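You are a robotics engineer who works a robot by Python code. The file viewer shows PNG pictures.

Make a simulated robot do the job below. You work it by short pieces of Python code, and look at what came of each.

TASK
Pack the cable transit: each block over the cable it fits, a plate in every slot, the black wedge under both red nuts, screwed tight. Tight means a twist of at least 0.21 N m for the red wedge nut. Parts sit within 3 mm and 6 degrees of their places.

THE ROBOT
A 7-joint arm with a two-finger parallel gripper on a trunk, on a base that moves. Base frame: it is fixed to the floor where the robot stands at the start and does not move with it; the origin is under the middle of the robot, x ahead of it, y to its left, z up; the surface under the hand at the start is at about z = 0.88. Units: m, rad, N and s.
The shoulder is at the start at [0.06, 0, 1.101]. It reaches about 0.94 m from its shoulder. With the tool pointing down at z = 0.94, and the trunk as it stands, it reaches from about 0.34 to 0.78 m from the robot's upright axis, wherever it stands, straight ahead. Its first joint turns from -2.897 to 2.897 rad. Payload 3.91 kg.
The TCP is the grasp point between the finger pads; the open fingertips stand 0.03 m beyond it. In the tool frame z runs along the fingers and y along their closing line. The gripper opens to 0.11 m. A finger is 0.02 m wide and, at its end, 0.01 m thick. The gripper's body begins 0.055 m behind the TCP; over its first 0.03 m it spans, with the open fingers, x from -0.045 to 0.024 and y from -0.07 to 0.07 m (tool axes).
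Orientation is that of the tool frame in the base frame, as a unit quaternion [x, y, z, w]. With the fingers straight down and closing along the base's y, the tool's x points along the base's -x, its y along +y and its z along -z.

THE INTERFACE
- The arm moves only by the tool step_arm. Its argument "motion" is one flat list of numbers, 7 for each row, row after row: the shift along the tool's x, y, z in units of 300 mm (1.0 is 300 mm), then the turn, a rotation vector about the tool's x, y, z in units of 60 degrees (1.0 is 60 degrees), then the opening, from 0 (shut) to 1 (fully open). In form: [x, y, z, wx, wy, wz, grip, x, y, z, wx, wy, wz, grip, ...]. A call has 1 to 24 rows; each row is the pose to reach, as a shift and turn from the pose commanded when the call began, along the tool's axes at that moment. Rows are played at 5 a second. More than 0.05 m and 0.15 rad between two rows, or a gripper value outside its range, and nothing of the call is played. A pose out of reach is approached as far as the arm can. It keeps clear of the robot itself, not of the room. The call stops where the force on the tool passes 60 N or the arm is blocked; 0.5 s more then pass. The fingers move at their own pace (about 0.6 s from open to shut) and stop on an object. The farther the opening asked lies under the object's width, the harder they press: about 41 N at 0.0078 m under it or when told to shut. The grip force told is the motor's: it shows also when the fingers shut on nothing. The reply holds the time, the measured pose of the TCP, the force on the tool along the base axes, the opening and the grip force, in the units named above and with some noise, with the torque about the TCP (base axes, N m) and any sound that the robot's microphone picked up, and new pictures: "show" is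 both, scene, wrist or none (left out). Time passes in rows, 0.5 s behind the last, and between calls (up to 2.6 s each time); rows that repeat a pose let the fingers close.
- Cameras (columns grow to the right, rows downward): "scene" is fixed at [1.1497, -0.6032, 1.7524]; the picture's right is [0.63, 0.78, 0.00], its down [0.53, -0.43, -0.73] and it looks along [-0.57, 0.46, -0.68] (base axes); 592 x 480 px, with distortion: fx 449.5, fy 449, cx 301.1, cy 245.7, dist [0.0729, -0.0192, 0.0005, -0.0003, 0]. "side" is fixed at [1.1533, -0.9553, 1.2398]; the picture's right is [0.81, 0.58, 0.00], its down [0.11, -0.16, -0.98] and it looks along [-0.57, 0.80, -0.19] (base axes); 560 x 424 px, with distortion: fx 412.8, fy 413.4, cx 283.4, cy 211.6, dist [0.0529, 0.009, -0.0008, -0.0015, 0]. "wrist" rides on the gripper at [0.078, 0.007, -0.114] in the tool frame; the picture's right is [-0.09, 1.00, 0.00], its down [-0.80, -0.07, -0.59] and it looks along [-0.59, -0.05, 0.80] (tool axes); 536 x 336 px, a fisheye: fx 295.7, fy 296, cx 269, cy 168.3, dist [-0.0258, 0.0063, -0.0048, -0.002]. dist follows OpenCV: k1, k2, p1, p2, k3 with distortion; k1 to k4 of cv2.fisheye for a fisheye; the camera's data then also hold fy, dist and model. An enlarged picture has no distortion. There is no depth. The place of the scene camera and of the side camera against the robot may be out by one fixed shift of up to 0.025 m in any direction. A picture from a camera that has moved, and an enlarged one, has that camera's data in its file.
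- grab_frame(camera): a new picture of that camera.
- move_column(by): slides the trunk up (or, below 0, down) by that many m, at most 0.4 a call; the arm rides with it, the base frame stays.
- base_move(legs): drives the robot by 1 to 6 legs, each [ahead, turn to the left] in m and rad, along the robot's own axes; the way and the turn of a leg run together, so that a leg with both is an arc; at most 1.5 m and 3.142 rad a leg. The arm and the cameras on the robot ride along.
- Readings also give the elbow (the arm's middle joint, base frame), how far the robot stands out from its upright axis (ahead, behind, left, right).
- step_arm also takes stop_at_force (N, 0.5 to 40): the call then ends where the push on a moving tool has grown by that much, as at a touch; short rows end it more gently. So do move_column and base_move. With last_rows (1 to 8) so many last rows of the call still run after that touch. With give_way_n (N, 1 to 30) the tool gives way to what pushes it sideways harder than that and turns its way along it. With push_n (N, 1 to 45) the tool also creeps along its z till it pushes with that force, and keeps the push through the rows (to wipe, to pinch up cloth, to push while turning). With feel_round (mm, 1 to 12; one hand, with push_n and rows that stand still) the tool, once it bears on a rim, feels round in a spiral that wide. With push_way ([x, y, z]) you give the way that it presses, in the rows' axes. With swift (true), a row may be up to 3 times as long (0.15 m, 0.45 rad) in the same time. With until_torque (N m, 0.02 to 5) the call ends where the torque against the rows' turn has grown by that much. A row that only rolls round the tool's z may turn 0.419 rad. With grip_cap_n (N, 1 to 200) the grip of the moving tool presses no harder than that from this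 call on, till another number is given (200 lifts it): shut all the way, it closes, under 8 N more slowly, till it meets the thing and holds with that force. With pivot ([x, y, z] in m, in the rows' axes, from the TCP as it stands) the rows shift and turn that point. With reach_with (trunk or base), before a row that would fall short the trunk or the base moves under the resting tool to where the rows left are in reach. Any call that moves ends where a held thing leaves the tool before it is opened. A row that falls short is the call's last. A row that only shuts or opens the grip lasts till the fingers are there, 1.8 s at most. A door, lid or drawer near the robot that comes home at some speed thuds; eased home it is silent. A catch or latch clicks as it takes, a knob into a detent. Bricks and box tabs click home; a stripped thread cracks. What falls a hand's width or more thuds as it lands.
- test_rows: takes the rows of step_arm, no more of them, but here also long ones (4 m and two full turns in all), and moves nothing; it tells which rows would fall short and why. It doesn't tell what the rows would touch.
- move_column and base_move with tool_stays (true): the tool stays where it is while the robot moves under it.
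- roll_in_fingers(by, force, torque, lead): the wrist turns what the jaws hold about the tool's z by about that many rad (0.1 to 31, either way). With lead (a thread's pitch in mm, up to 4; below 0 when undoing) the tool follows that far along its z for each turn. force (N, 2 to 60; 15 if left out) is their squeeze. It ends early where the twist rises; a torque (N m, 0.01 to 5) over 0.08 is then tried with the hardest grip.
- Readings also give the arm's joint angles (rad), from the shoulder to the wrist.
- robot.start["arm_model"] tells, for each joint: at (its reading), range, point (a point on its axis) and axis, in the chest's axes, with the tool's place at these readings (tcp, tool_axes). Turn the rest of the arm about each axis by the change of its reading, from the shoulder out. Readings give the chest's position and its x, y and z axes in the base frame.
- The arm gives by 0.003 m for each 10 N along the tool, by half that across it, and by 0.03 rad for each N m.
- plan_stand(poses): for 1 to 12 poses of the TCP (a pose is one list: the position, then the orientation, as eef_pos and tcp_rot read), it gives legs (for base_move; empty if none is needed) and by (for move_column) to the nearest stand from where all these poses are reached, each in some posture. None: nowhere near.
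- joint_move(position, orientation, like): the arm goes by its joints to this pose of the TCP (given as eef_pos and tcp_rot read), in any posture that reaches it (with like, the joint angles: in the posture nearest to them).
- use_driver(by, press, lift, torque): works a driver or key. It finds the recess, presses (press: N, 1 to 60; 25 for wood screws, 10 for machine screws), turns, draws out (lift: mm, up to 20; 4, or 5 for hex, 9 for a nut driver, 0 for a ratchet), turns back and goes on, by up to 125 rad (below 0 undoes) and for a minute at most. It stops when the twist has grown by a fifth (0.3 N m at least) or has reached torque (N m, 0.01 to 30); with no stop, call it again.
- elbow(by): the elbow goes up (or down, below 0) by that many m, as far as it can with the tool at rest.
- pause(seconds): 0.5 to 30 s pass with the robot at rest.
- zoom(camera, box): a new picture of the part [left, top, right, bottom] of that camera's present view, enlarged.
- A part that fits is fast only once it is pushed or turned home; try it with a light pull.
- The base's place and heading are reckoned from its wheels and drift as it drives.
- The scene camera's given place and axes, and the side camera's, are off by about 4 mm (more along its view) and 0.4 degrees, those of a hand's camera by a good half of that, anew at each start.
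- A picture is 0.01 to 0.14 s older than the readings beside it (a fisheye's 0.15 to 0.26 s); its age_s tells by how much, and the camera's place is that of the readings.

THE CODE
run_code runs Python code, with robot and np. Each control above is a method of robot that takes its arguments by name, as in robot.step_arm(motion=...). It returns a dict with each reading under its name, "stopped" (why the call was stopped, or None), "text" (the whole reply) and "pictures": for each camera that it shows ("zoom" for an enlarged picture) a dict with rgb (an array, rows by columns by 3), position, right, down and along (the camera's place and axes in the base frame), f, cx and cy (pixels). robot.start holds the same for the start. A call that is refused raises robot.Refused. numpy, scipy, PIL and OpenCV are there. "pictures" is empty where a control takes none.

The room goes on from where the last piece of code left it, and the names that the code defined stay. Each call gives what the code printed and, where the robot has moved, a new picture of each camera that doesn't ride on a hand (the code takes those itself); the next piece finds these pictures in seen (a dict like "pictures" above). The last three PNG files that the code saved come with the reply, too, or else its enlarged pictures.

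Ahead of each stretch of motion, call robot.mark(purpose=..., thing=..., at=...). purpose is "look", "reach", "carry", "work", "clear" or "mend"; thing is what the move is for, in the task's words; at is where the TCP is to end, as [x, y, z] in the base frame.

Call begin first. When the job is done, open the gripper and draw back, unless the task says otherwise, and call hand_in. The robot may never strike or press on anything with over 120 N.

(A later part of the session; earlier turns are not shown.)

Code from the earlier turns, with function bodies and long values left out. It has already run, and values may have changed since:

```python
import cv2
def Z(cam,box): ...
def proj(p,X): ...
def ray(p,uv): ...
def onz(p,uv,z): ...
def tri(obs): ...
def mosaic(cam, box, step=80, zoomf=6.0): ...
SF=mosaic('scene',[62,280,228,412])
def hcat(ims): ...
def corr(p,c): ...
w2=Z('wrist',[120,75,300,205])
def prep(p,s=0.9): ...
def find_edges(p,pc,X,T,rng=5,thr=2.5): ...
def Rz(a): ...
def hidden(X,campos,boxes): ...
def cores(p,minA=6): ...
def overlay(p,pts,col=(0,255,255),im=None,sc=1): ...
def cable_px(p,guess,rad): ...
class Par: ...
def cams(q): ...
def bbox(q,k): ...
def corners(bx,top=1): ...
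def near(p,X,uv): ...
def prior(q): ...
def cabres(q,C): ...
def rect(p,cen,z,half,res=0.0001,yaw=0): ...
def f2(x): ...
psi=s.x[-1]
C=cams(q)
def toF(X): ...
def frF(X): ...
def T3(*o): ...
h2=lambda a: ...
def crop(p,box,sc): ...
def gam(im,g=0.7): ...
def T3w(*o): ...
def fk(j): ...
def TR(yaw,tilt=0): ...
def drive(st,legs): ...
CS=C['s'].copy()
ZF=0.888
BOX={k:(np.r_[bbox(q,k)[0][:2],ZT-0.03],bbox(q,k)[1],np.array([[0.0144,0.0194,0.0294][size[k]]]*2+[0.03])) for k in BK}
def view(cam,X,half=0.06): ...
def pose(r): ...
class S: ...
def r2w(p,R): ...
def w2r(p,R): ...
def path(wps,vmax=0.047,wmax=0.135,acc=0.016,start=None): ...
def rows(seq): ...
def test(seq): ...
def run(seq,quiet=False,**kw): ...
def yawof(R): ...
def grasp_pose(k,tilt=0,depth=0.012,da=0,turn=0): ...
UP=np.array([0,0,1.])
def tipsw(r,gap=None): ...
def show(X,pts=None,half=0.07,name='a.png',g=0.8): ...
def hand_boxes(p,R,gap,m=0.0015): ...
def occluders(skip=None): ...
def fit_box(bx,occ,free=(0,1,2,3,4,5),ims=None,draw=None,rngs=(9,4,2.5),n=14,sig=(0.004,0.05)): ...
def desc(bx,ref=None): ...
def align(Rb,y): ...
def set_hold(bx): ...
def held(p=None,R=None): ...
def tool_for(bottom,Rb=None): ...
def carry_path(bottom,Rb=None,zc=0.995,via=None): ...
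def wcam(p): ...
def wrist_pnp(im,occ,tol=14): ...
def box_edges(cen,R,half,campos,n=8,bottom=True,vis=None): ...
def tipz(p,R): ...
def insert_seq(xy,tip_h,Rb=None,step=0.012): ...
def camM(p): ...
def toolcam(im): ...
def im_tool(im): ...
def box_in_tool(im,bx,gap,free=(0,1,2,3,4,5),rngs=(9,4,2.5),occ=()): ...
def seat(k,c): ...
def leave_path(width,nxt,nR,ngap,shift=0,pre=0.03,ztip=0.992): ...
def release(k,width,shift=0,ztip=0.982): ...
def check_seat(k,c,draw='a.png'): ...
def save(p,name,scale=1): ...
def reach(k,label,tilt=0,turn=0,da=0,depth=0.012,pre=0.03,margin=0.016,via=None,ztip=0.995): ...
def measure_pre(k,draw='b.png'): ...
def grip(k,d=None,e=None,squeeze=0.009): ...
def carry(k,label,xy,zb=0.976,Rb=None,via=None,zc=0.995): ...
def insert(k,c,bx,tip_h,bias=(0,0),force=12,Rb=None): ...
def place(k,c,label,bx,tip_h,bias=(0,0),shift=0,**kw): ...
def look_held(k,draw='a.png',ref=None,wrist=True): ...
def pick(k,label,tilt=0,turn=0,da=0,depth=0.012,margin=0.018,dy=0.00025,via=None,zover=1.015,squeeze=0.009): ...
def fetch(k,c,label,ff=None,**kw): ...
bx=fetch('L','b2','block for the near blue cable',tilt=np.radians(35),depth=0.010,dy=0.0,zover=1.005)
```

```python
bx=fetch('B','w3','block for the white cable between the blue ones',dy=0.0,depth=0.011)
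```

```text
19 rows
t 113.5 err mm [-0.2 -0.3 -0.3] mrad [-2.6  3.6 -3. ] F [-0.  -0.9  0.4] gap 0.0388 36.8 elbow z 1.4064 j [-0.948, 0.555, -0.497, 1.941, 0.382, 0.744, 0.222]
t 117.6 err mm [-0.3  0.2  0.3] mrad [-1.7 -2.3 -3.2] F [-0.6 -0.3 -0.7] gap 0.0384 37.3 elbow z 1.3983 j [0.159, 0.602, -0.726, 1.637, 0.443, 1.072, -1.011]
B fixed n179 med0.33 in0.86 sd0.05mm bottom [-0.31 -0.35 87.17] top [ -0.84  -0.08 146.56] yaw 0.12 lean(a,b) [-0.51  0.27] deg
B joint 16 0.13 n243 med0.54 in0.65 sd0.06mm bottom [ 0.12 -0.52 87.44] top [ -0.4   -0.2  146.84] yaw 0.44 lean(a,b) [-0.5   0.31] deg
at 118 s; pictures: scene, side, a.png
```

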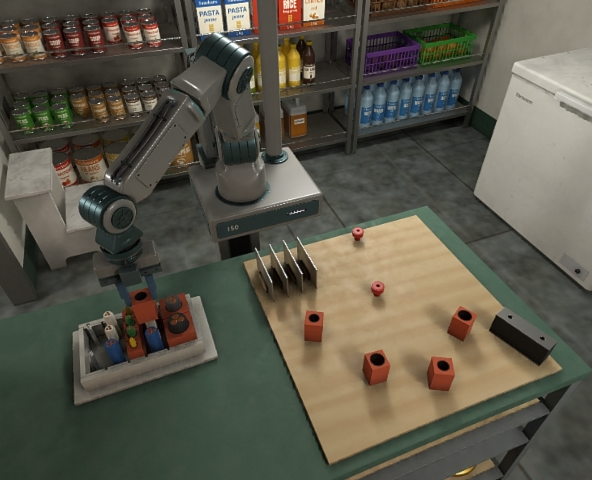

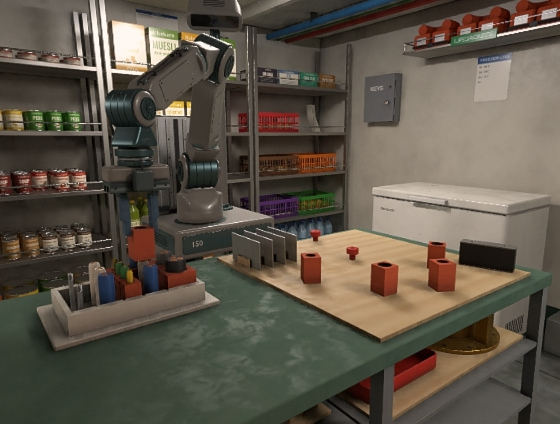

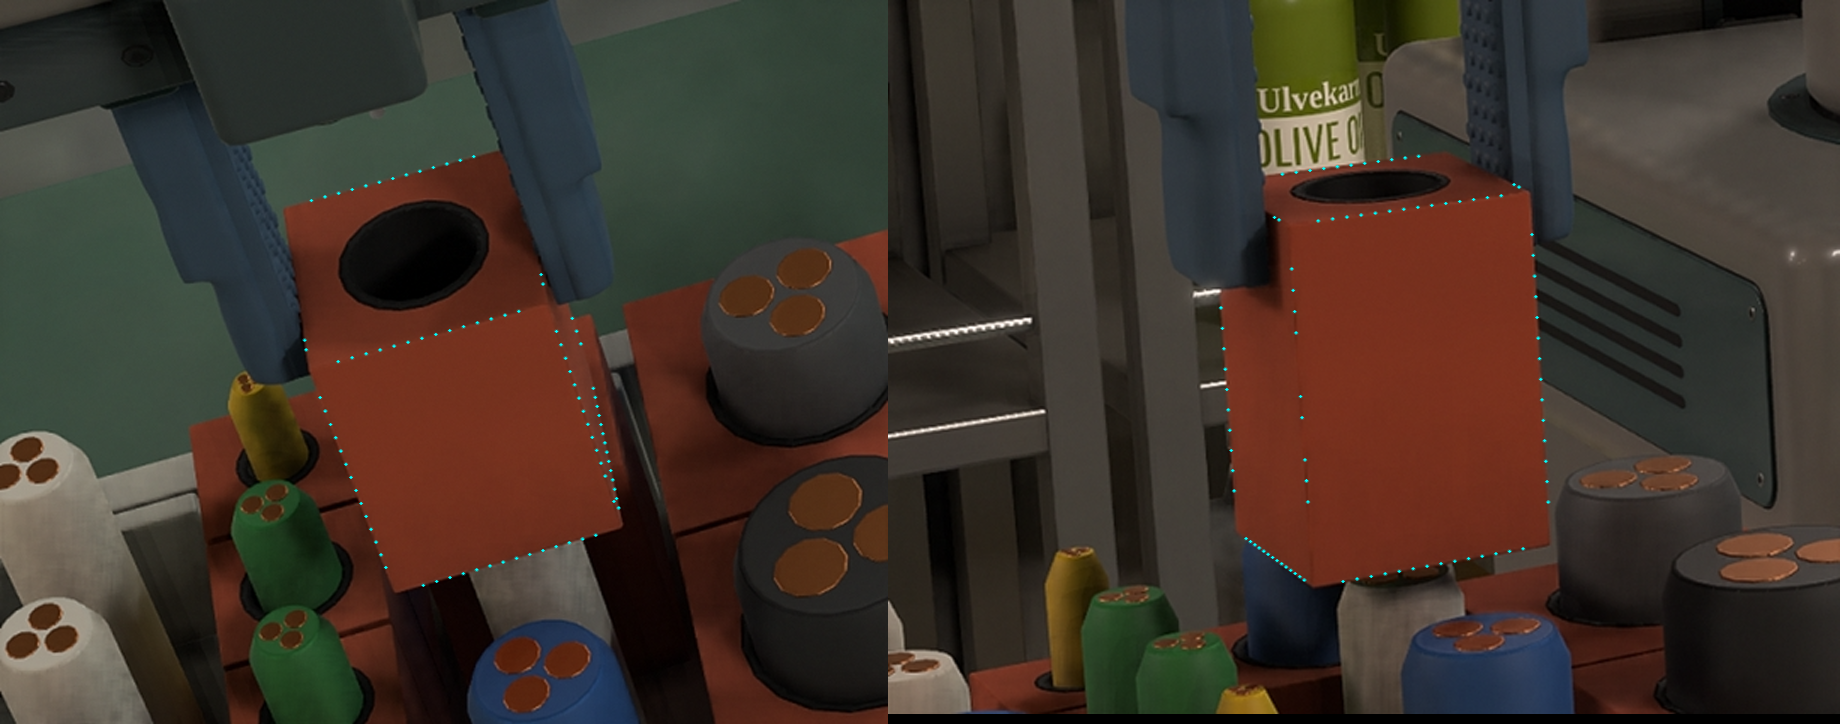

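```python
b=place('B','w3','block for the white cable between the blue ones',bx,0.0635,bias=(0.4,0))
```

```text
t 121.1 err mm [-0.4  0.1  1.3] mrad [-5.3  3.4 -5.4] F [-1.  -2.1  1.6] gap 0.0384 37.4 elbow z 1.372 j [0.187, 0.707, -0.677, 1.693, 0.518, 0.941, -1.054]
moment [-0.08  0.07 -0.03] planned bottom [ 0.4  -0.   14.63] top [ 0.4  -0.   74.03] yaw -0.00 lean(a,b) [0. 0.] deg
t 122.7 err mm [-1.1 -0.9  0. ] mrad [-1.   2.  -5.4] F [ 0.2 -0.2 -0.7] gap 0.0413 0.1 elbow z 1.3821 j [0.164, 0.668, -0.716, 1.67, 0.497, 1.007, -1.042]
B on w3 23 n87 med0.29 in0.90 sd0.08mm bottom [ 0.05  0.5  -0.3 ] top [ 0.05  0.5  59.1 ] yaw -0.56 lean(a,b) [0. 0.] deg
at 123 s; pictures: scene, side, c.png
```

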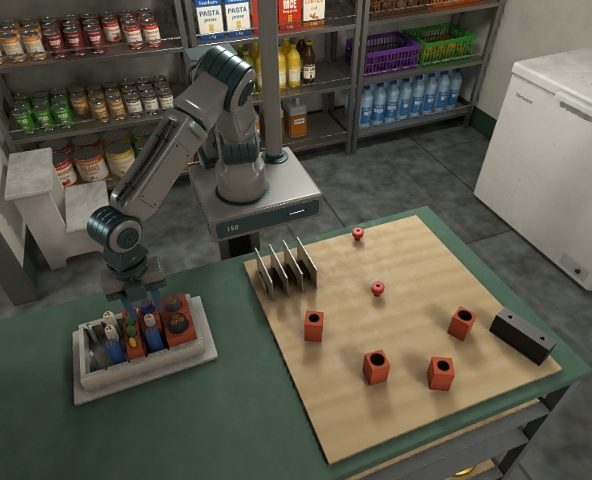

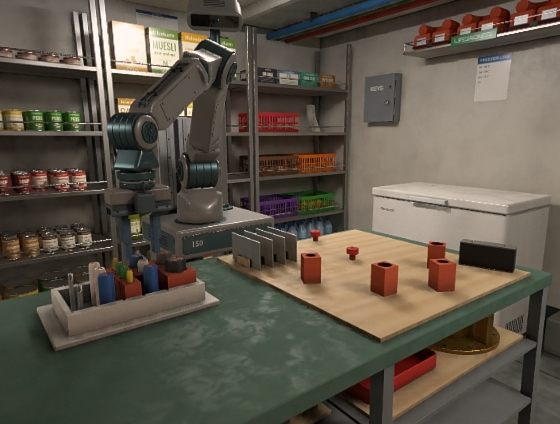

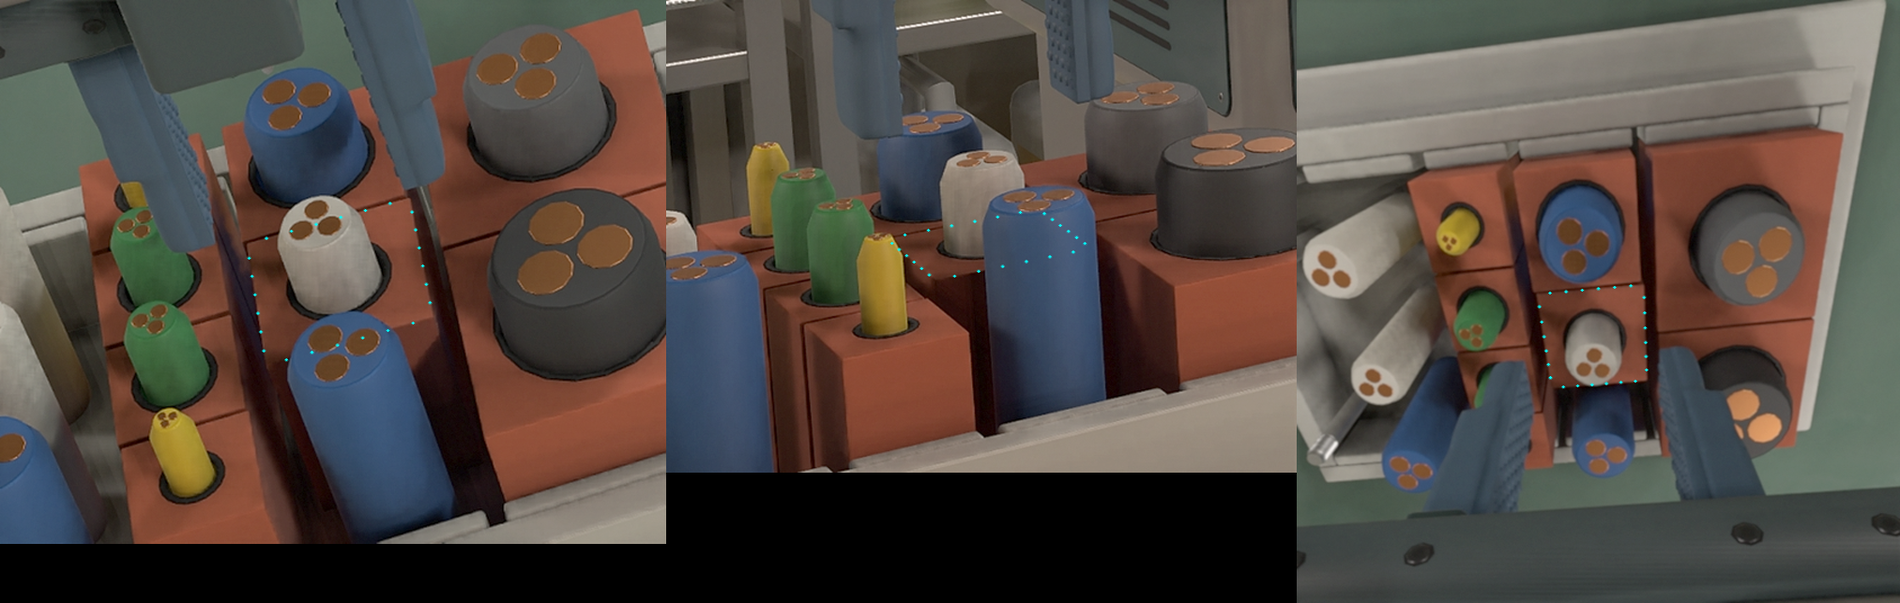

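```python
_lh=look_held
def look_held(k,draw='a.png',ref=None,wrist=False): return _lh(k,draw,ref,wrist)
bx=fetch('J','b3','block for the far blue cable',tilt=np.radians(12),dy=0.0,depth=0.011)
```

```text
17 rows
t 126.8 err mm [-0.2 -0.6  0.9] mrad [ 1.8  1.4 -2.7] F [-0.5  0.   0.4] gap 0.0387 36.4 elbow z 1.2867 j [-0.476, 0.979, -0.646, 1.215, 0.616, 0.925, -0.133]
t 130.2 err mm [-1.4 -1.7 -1.3] mrad [-3.   2.2  0.9] F [-1.1  0.3 -1. ] gap 0.0386 36.7 elbow z 1.4048 j [0.19, 0.579, -0.677, 1.672, 0.625, 0.932, -1.124]
J fixed n193 med0.31 in0.84 sd0.04mm bottom [ 0.79 -1.28 86.35] top [  0.45  -0.43 145.75] yaw 0.10 lean(a,b) [-0.33  0.82] deg
at 130 s; pictures: scene, side, a.png
```

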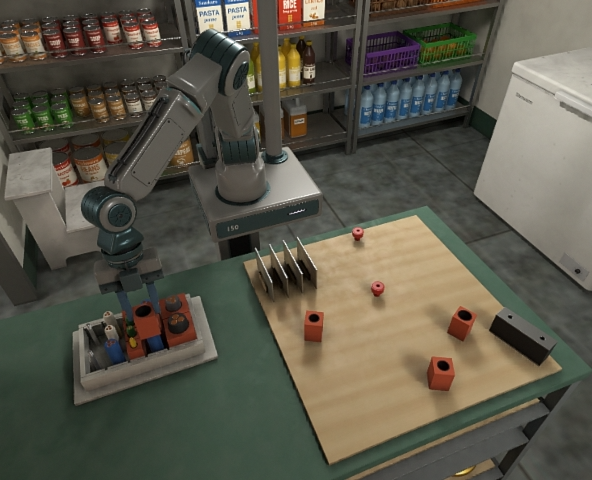

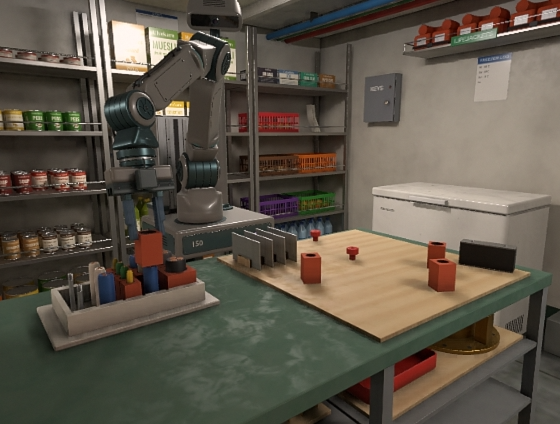

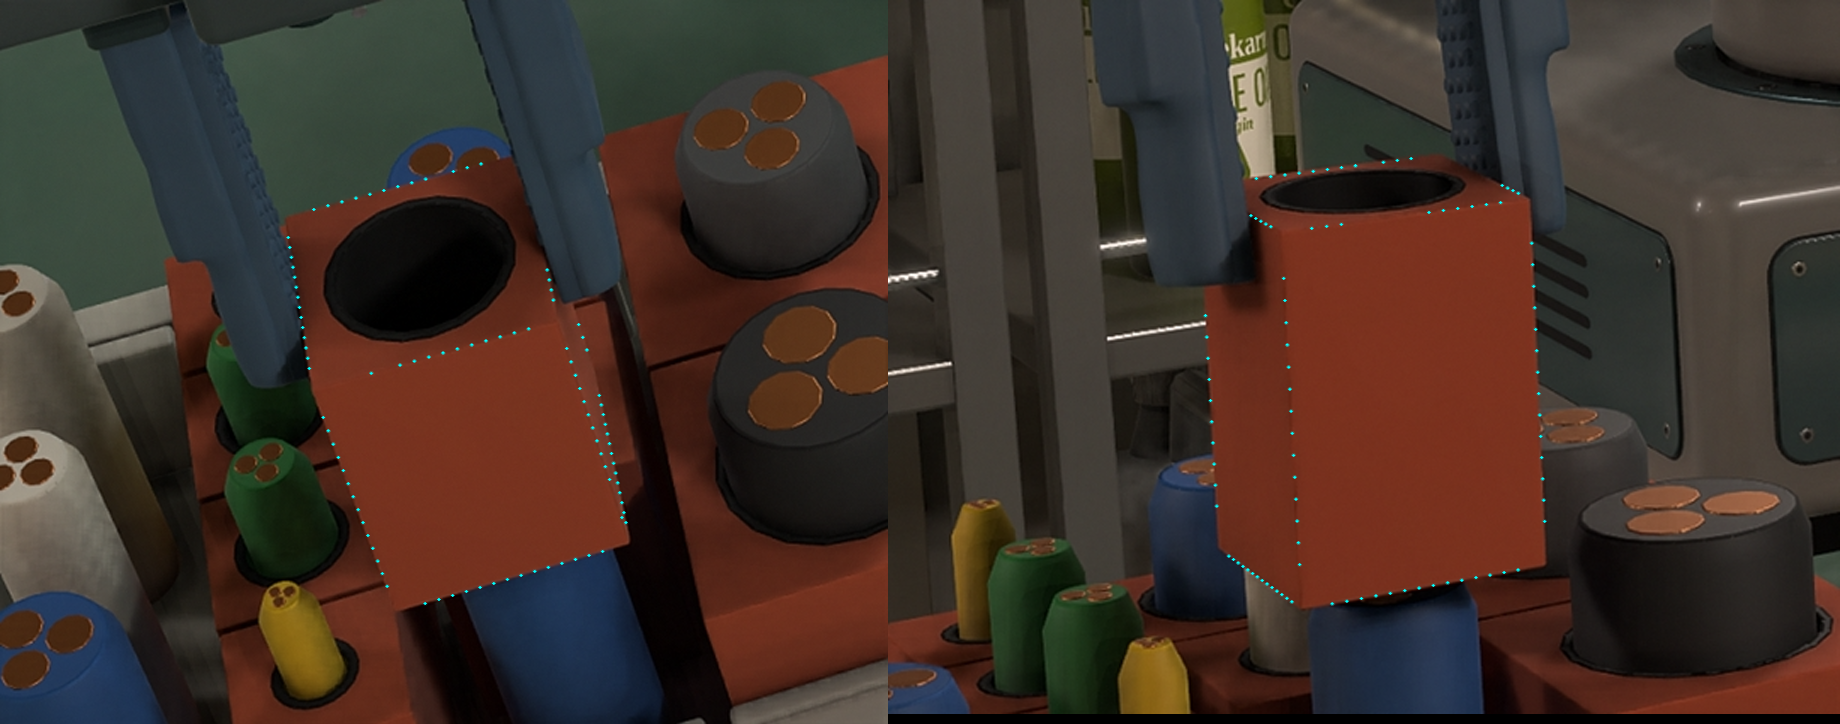

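```python
b=place('J','b3','block for the far blue cable',bx,0.0635,bias=(0,0))
assert b is not None and abs(b[0][2]-ZF-0.03)<0.001
bx=fetch('K','w1','block for the near white cable',tilt=np.radians(30),dy=-0.0003,depth=0.010,zover=1.008)
```

```text
t 133.7 err mm [ 0.3 -1.   0. ] mrad [-1.6 -0.9  4.5] F [-1.2 -0.7  0.5] gap 0.0386 36.4 elbow z 1.3793 j [0.257, 0.668, -0.588, 1.726, 0.712, 0.81, -1.21]
moment [-0.04  0.03 -0.01] planned bottom [ 0.    0.   15.48] top [ 0.    0.   74.88] yaw 0.00 lean(a,b) [0. 0.] deg
t 135.0 err mm [-0.6 -0.3  0. ] mrad [-3.9  0.7  4.3] F [ 0.7 -0.4 -1. ] gap 0.0416 0.0 elbow z 1.392 j [0.22, 0.632, -0.641, 1.703, 0.682, 0.874, -1.176]
J on b3 25 n135 med0.42 in0.72 sd0.09mm bottom [-0.    0.34 -0.38] top [-0.    0.34 59.02] yaw 0.06 lean(a,b) [0. 0.] deg
19 rows
t 139.3 err mm [0.6 0.6 0.4] mrad [-0.8  1.6 -1.9] F [-1.1 -0.5  0. ] gap 0.0387 37.0 elbow z 1.2065 j [-0.733, 1.239, -0.949, 0.923, 0.609, 0.876, 0.616]
t 143.9 err mm [-1.  -0.6 -1.2] mrad [ 4.3  2.4 -2.2] F [-0.8  0.4 -0.9] gap 0.0387 36.7 elbow z 1.4213 j [0.569, 0.483, -0.555, 1.854, 1.007, 0.855, -1.723]
K fixed n207 med0.25 in0.91 sd0.05mm bottom [ 0.21  0.59 87.05] top [  0.22   0.38 146.45] yaw -0.47 lean(a,b) [ 0.01 -0.2 ] deg
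at 144 s; pictures: scene, side, c.png, a.png
```

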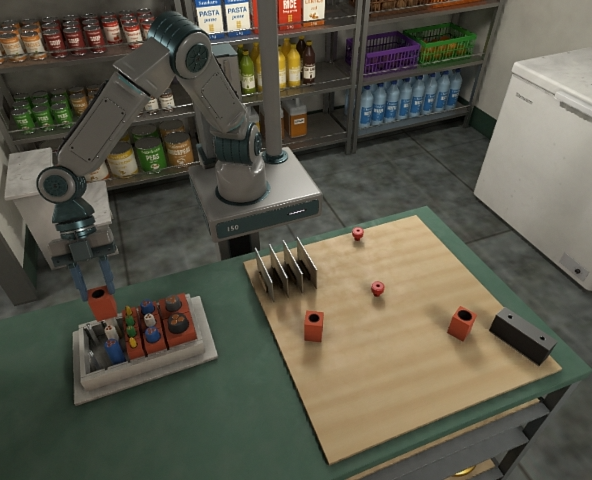

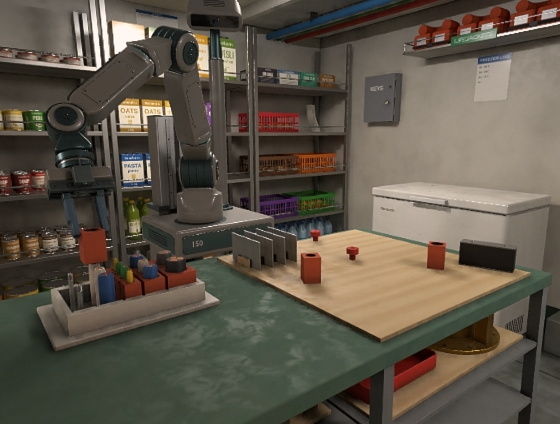

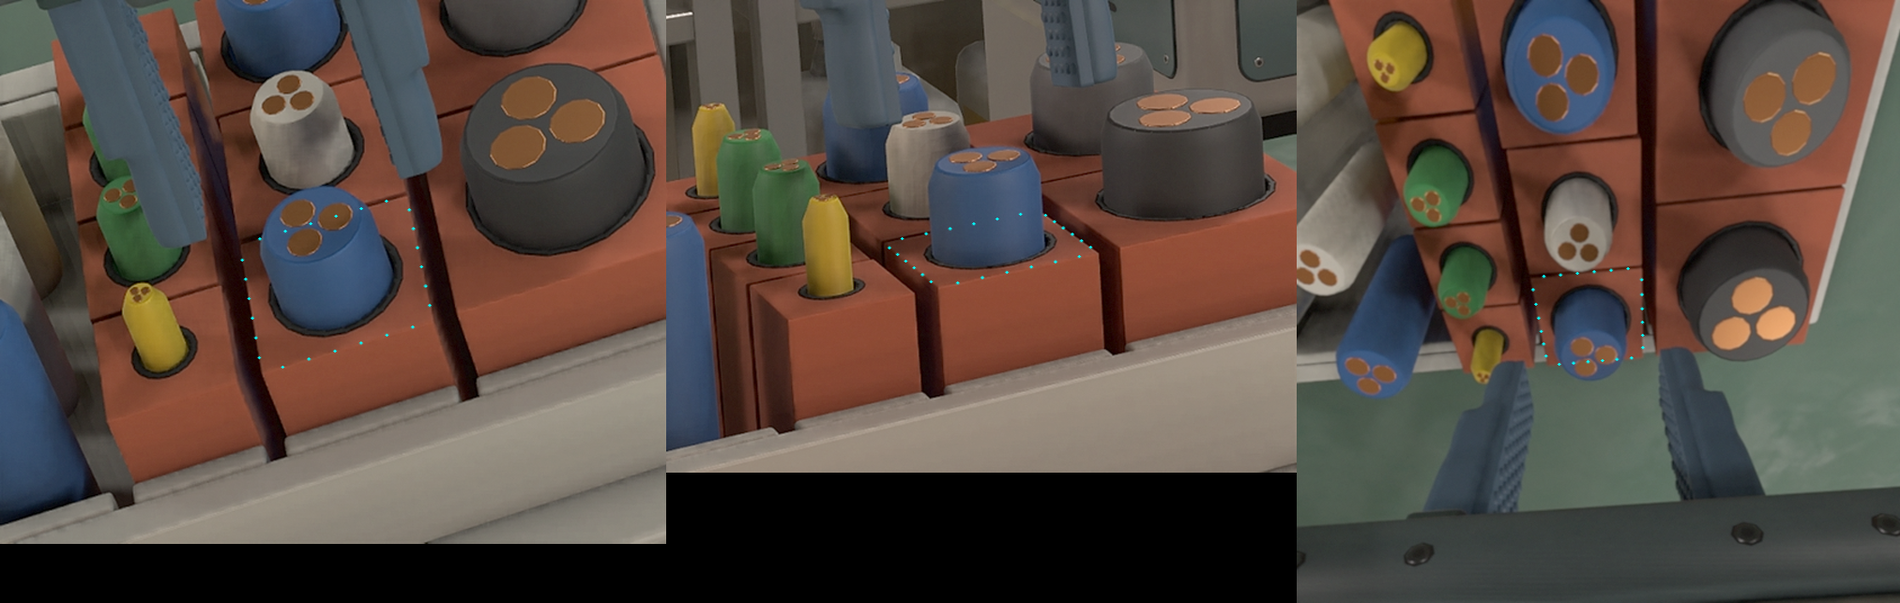

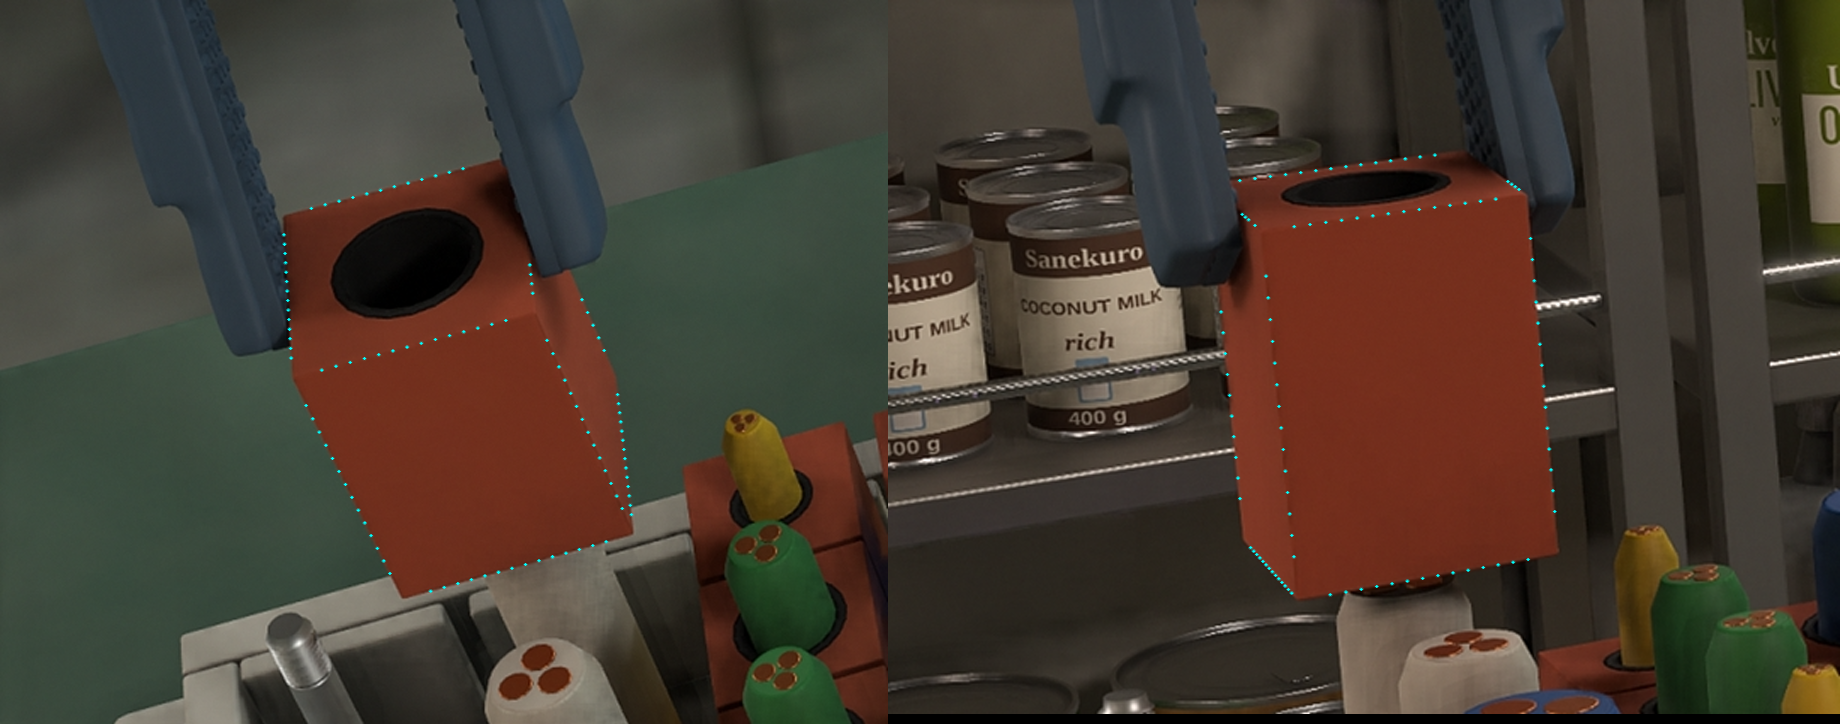

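```python
b=place('K','w1','block for the near white cable',bx,0.0635,bias=(-0.35,-0.1))
assert b is not None and abs(b[0][2]-ZF-0.03)<0.001
bx=fetch('I','w2','block for the middle white cable',dy=-0.0002,depth=0.011)
```

```text
t 147.7 err mm [-0.4 -1.4  1. ] mrad [ 6.3  2.4 -4.8] F [-0.6  0.1 -2.1] gap 0.0387 37.0 elbow z 1.3969 j [0.625, 0.597, -0.489, 1.897, 1.166, 0.778, -1.911]
moment [ 0.02  0.05 -0.01] planned bottom [-0.35 -0.1  18.15] top [-0.35 -0.1  77.55] yaw 0.00 lean(a,b) [-0. -0.] deg
t 149.0 err mm [ 0.8 -1.7  1.3] mrad [-3.9  5.3 -7.2] F [-0.7 -0.9  0.6] gap 0.0414 0.0 elbow z 1.4096 j [0.595, 0.545, -0.522, 1.881, 1.091, 0.805, -1.829]
K on w1 6 n159 med0.54 in0.72 sd0.07mm bottom [-0.01 -0.28 -0.34] top [-0.01 -0.28 59.06] yaw 0.22 lean(a,b) [0. 0.] deg
16 rows
t 153.5 err mm [1.2 0.7 2.6] mrad [ 1.8 -2.2 -4.2] F [ 0.7 -1.2  3.1] gap 0.0387 36.7 elbow z 1.3489 j [-0.534, 0.777, -0.757, 1.681, 0.639, 0.948, 0.038]
t 156.9 err mm [-0.4 -0.3  0.1] mrad [0. 0. 1.] F [ 0.3  0.2 -0.5] gap 0.0387 36.9 elbow z 1.3643 j [0.328, 0.733, -0.724, 1.417, 0.501, 1.18, -1.117]
I fixed n197 med0.29 in0.86 sd0.04mm bottom [-0.27 -0.1  86.36] top [ -0.7    1.03 145.75] yaw 0.31 lean(a,b) [-0.42  1.09] deg
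at 157 s; pictures: scene, side, c.png, a.png
```

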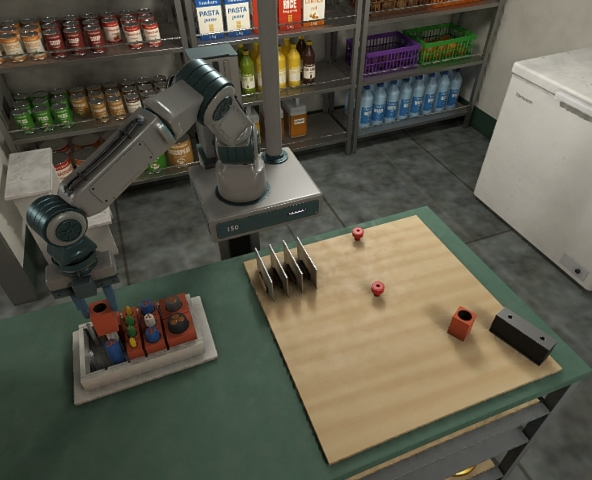

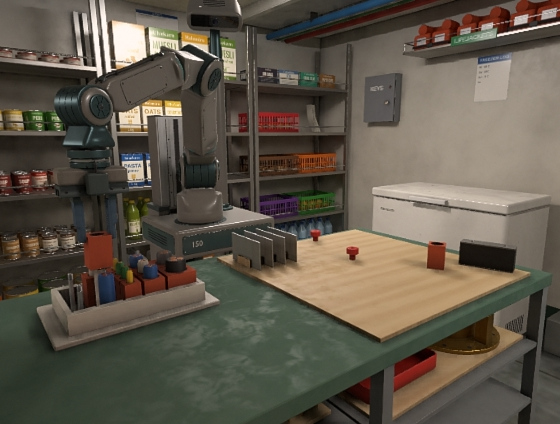

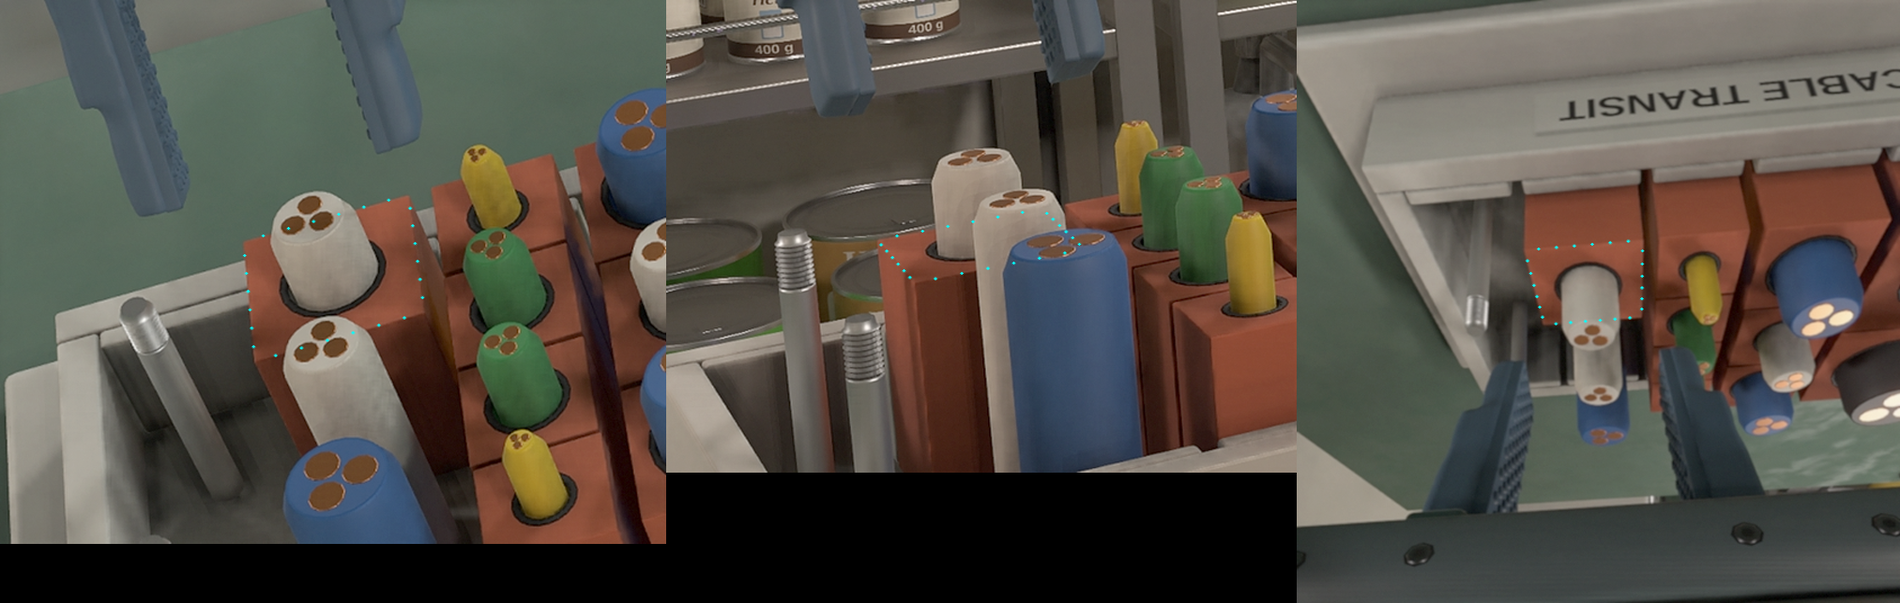

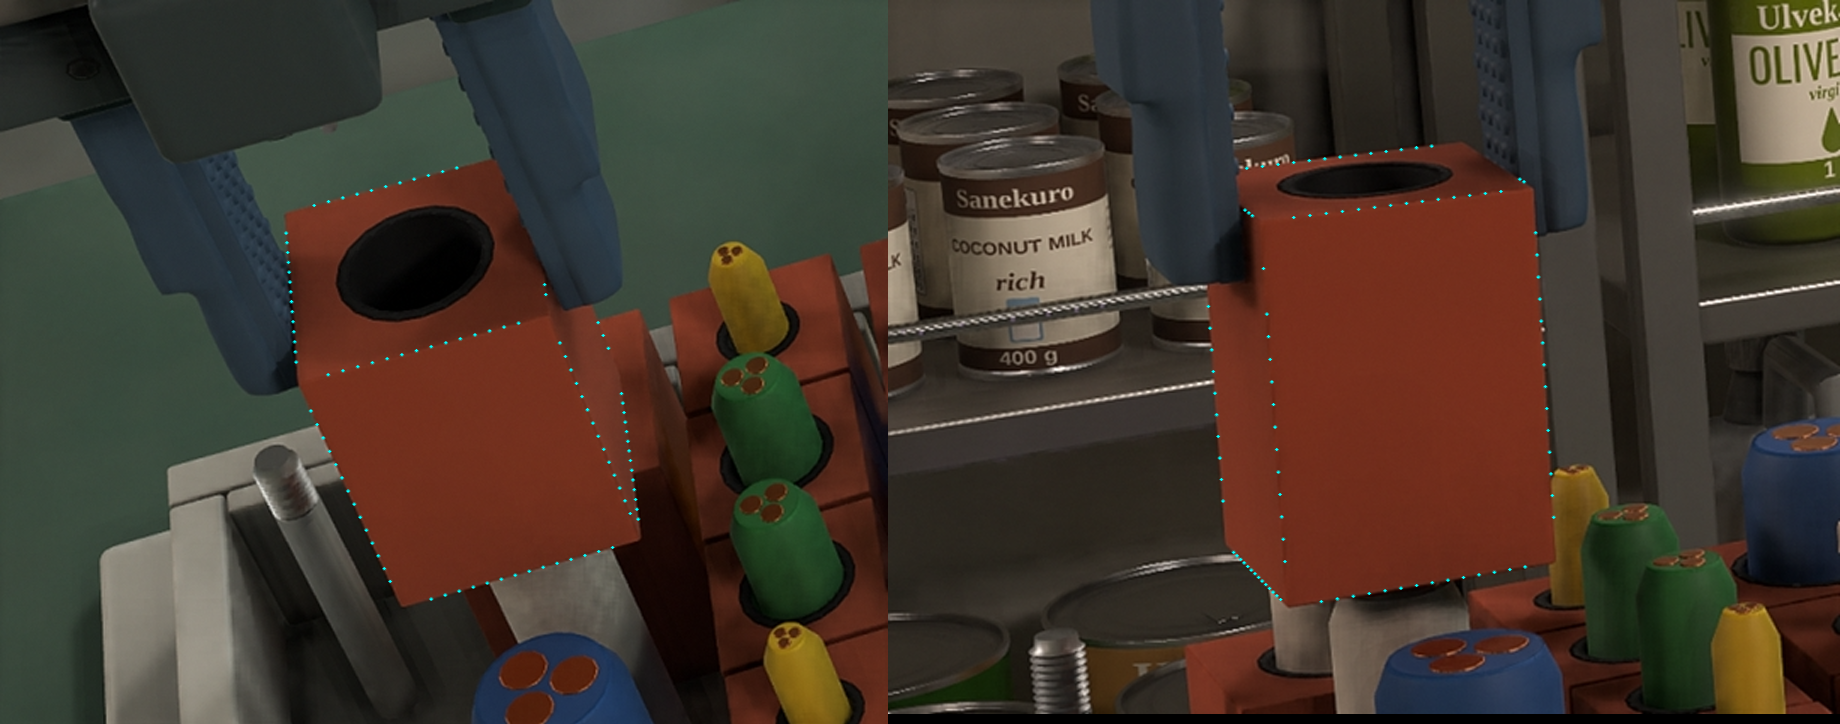

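```python
b=place('I','w2','block for the middle white cable',bx,0.0635,bias=(0,-0.1))
assert b is not None and abs(b[0][2]-ZF-0.03)<0.001
bx=fetch('H','b1','block for the last blue cable',tilt=np.radians(20),dy=-0.0003,depth=0.011,zover=1.01)
```

```text
t 160.2 err mm [-0.3 -0.8  0.8] mrad [ 4.   0.4 -5.8] F [-0.6  2.7  0.5] gap 0.0387 36.6 elbow z 1.3318 j [0.356, 0.833, -0.682, 1.457, 0.567, 1.079, -1.154]
moment [ 0.09  0.01 -0.01] planned bottom [-0.   -0.1  13.56] top [-0.   -0.1  72.96] yaw 0.00 lean(a,b) [-0. -0.] deg
t 161.4 err mm [ 0.1  0.2 -1. ] mrad [ 1.7  2.  -5.8] F [ 0.1  0.6 -0.6] gap 0.0417 0.1 elbow z 1.3447 j [0.349, 0.796, -0.696, 1.431, 0.538, 1.133, -1.129]
I on w2 18 n121 med0.22 in0.90 sd0.07mm bottom [ 0.04 -0.2  -0.23] top [ 0.04 -0.2  59.17] yaw -0.43 lean(a,b) [0. 0.] deg
23 rows
t 166.7 err mm [ 1.1 -1.2  1.1] mrad [ 2.9 -1.7 -0.8] F [-0.3 -2.   0.5] gap 0.0385 36.0 elbow z 1.2905 j [-0.684, 0.963, -0.459, 1.18, 0.578, 0.759, -0.401]
t 171.5 err mm [1.4 0.7 0.5] mrad [-3.  3.  4.] F [-0.8  0.8 -0.7] gap 0.0385 36.1 elbow z 1.3861 j [0.394, 0.653, -0.634, 1.557, 0.806, 0.955, -1.342]
H fixed n183 med0.24 in0.93 sd0.04mm bottom [ 0.17  0.82 86.86] top [  0.2    1.38 146.26] yaw 0.41 lean(a,b) [0.02 0.54] deg
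at 171 s; pictures: scene, side, c.png, a.png
```

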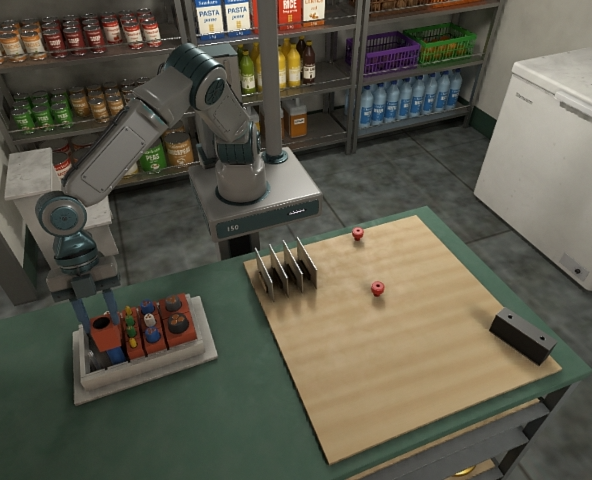

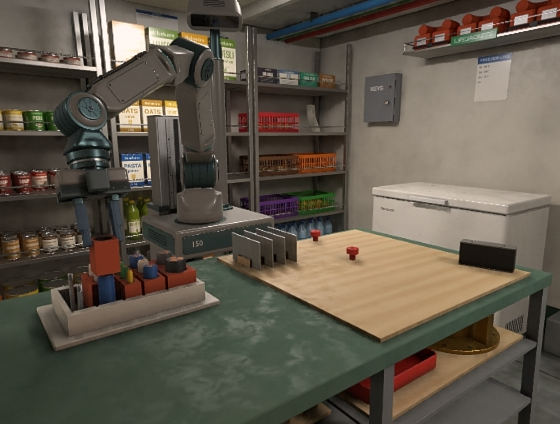

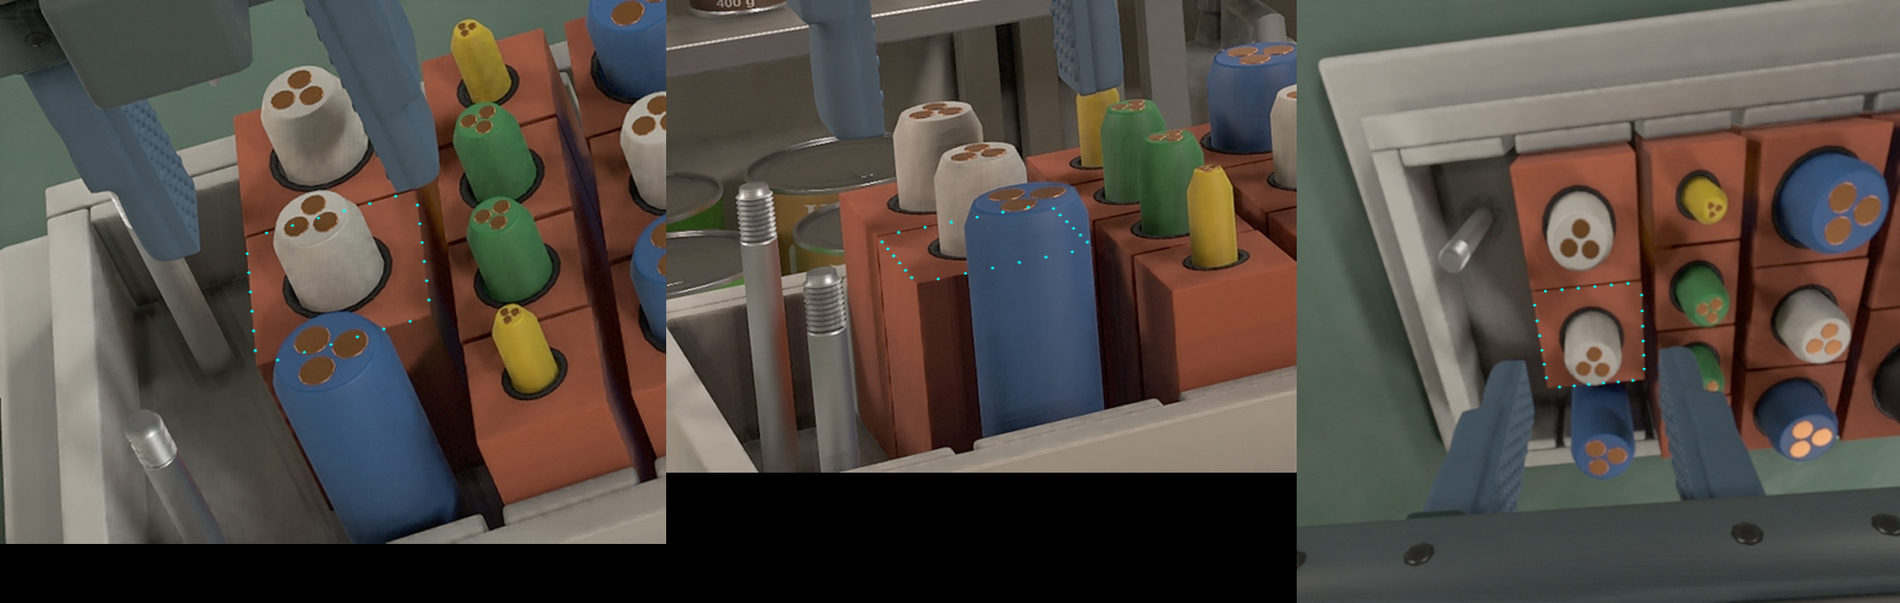

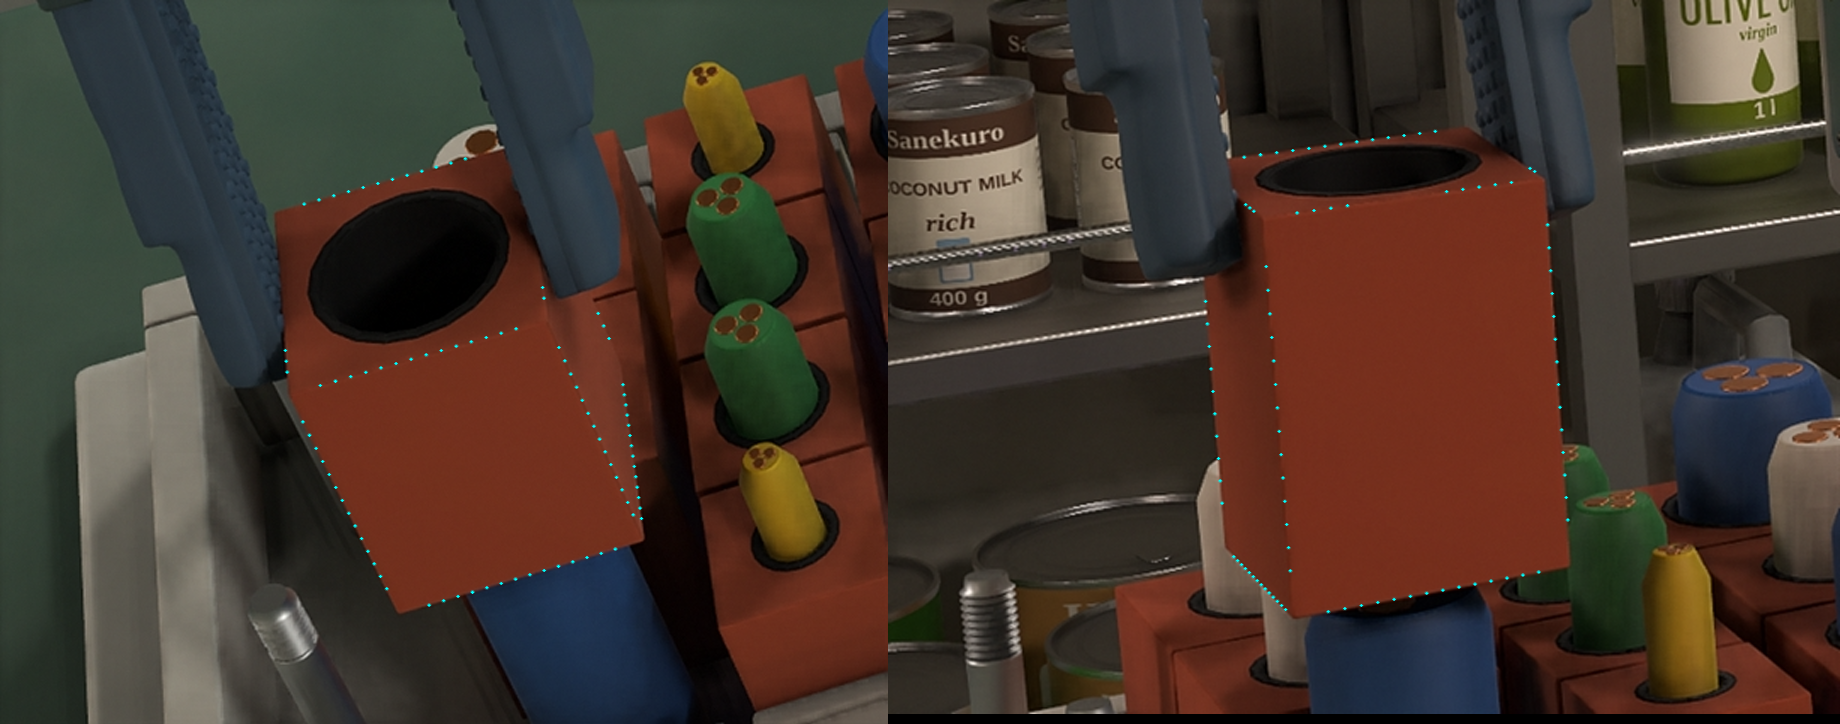

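```python
b=place('H','b1','block for the last blue cable',bx,0.0635,bias=(0,-0.1))
ps=corr(SF,CS);pw=corr(w2,C['w'])
zr=0.923
ims=[]
for b_ in(61.6,17.2,-17.2,-61.6):
    ims.append(np.vstack([gam(rect(ps,frF([a_,b_/1000,0]),zr,0.011,0.00005,psi)) for a_ in(-0.063,0.063)]))
im=np.hstack(ims)
for i in range(4):
    for j in range(2):
        for d in(-44,44): cv2.line(im,(i*440,j*440+220+d),(i*440+439,j*440+220+d),(0,255,255),1)
        for d in(-50,50): cv2.line(im,(i*440+220+d,j*440),(i*440+220+d,j*440+439),(0,255,255),1)
save(im,'b.png')
for i in range(4):
    k='P%d'%i;bb,info=fit_box(BOX[k],occluders(k)+[(BOX[k][0]-UP*0.026,BOX[k][1],np.array([0.033,0.009,0.012]))],rngs=(4,2.5,2),draw='a.png' if i==0 else None);print(k,info,desc(bb),desc(BOX[k]))
```

```text
t 174.8 err mm [ 0.4 -0.4 -0.3] mrad [ 2.2 -2.7  3.3] F [0.9 3.2 1. ] gap 0.0385 36.2 elbow z 1.3614 j [0.457, 0.738, -0.546, 1.606, 0.895, 0.843, -1.442]
moment [ 0.07 -0.02  0.02] planned bottom [ 0.   -0.1  17.41] top [ 0.   -0.1  76.81] yaw -0.00 lean(a,b) [ 0. -0.] deg
t 176.0 err mm [ 0.4 -0.3  0.3] mrad [ 0.9 -5.2  0.8] F [-0.2  0.9 -0.2] gap 0.0418 0.1 elbow z 1.369 j [0.424, 0.703, -0.597, 1.585, 0.869, 0.901, -1.401]
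H on b1 15 n148 med0.33 in0.78 sd0.07mm bottom [-0.   -0.14 -0.09] top [-0.   -0.14 59.31] yaw -0.24 lean(a,b) [0. 0.] deg
P0 n231 med0.22 in0.84 sd0.05mm bottom [-68.17 319.88 886.31] top [-68.45 318.03 958.29] yaw -0.01 lean(a,b) [-0.22 -1.47] deg bottom [-68.01 318.09 886.  ] top [-68.01 318.09 958.  ] yaw -0.14 lean(a,b) [0. 0.] deg
P1 n218 med0.27 in0.83 sd0.06mm bottom [-68.24 357.82 886.22] top [-68.55 356.03 958.2 ] yaw -0.00 lean(a,b) [-0.25 -1.43] deg bottom [-68.17 356.01 886.  ] top [-68.17 356.01 958.  ] yaw -0.14 lean(a,b) [0. 0.] deg
P2 n218 med0.26 in0.85 sd0.06mm bottom [-68.16 395.74 886.23] top [-68.51 393.67 958.2 ] yaw -0.04 lean(a,b) [-0.28 -1.64] deg bottom [-68.06 394.   886.  ] top [-68.06 394.   958.  ] yaw -0.14 lean(a,b) [0. 0.] deg
P3 n218 med0.28 in0.77 sd0.06mm bottom [-68.41 433.55 886.  ] top [-68.71 431.8  957.98] yaw -0.04 lean(a,b) [-0.24 -1.4 ] deg bottom [-68.34 431.9  886.  ] top [-68.34 431.9  958.  ] yaw -0.14 lean(a,b) [0. 0.] deg
at 176 s; pictures: scene, side, c.png, b.png, a.png
```

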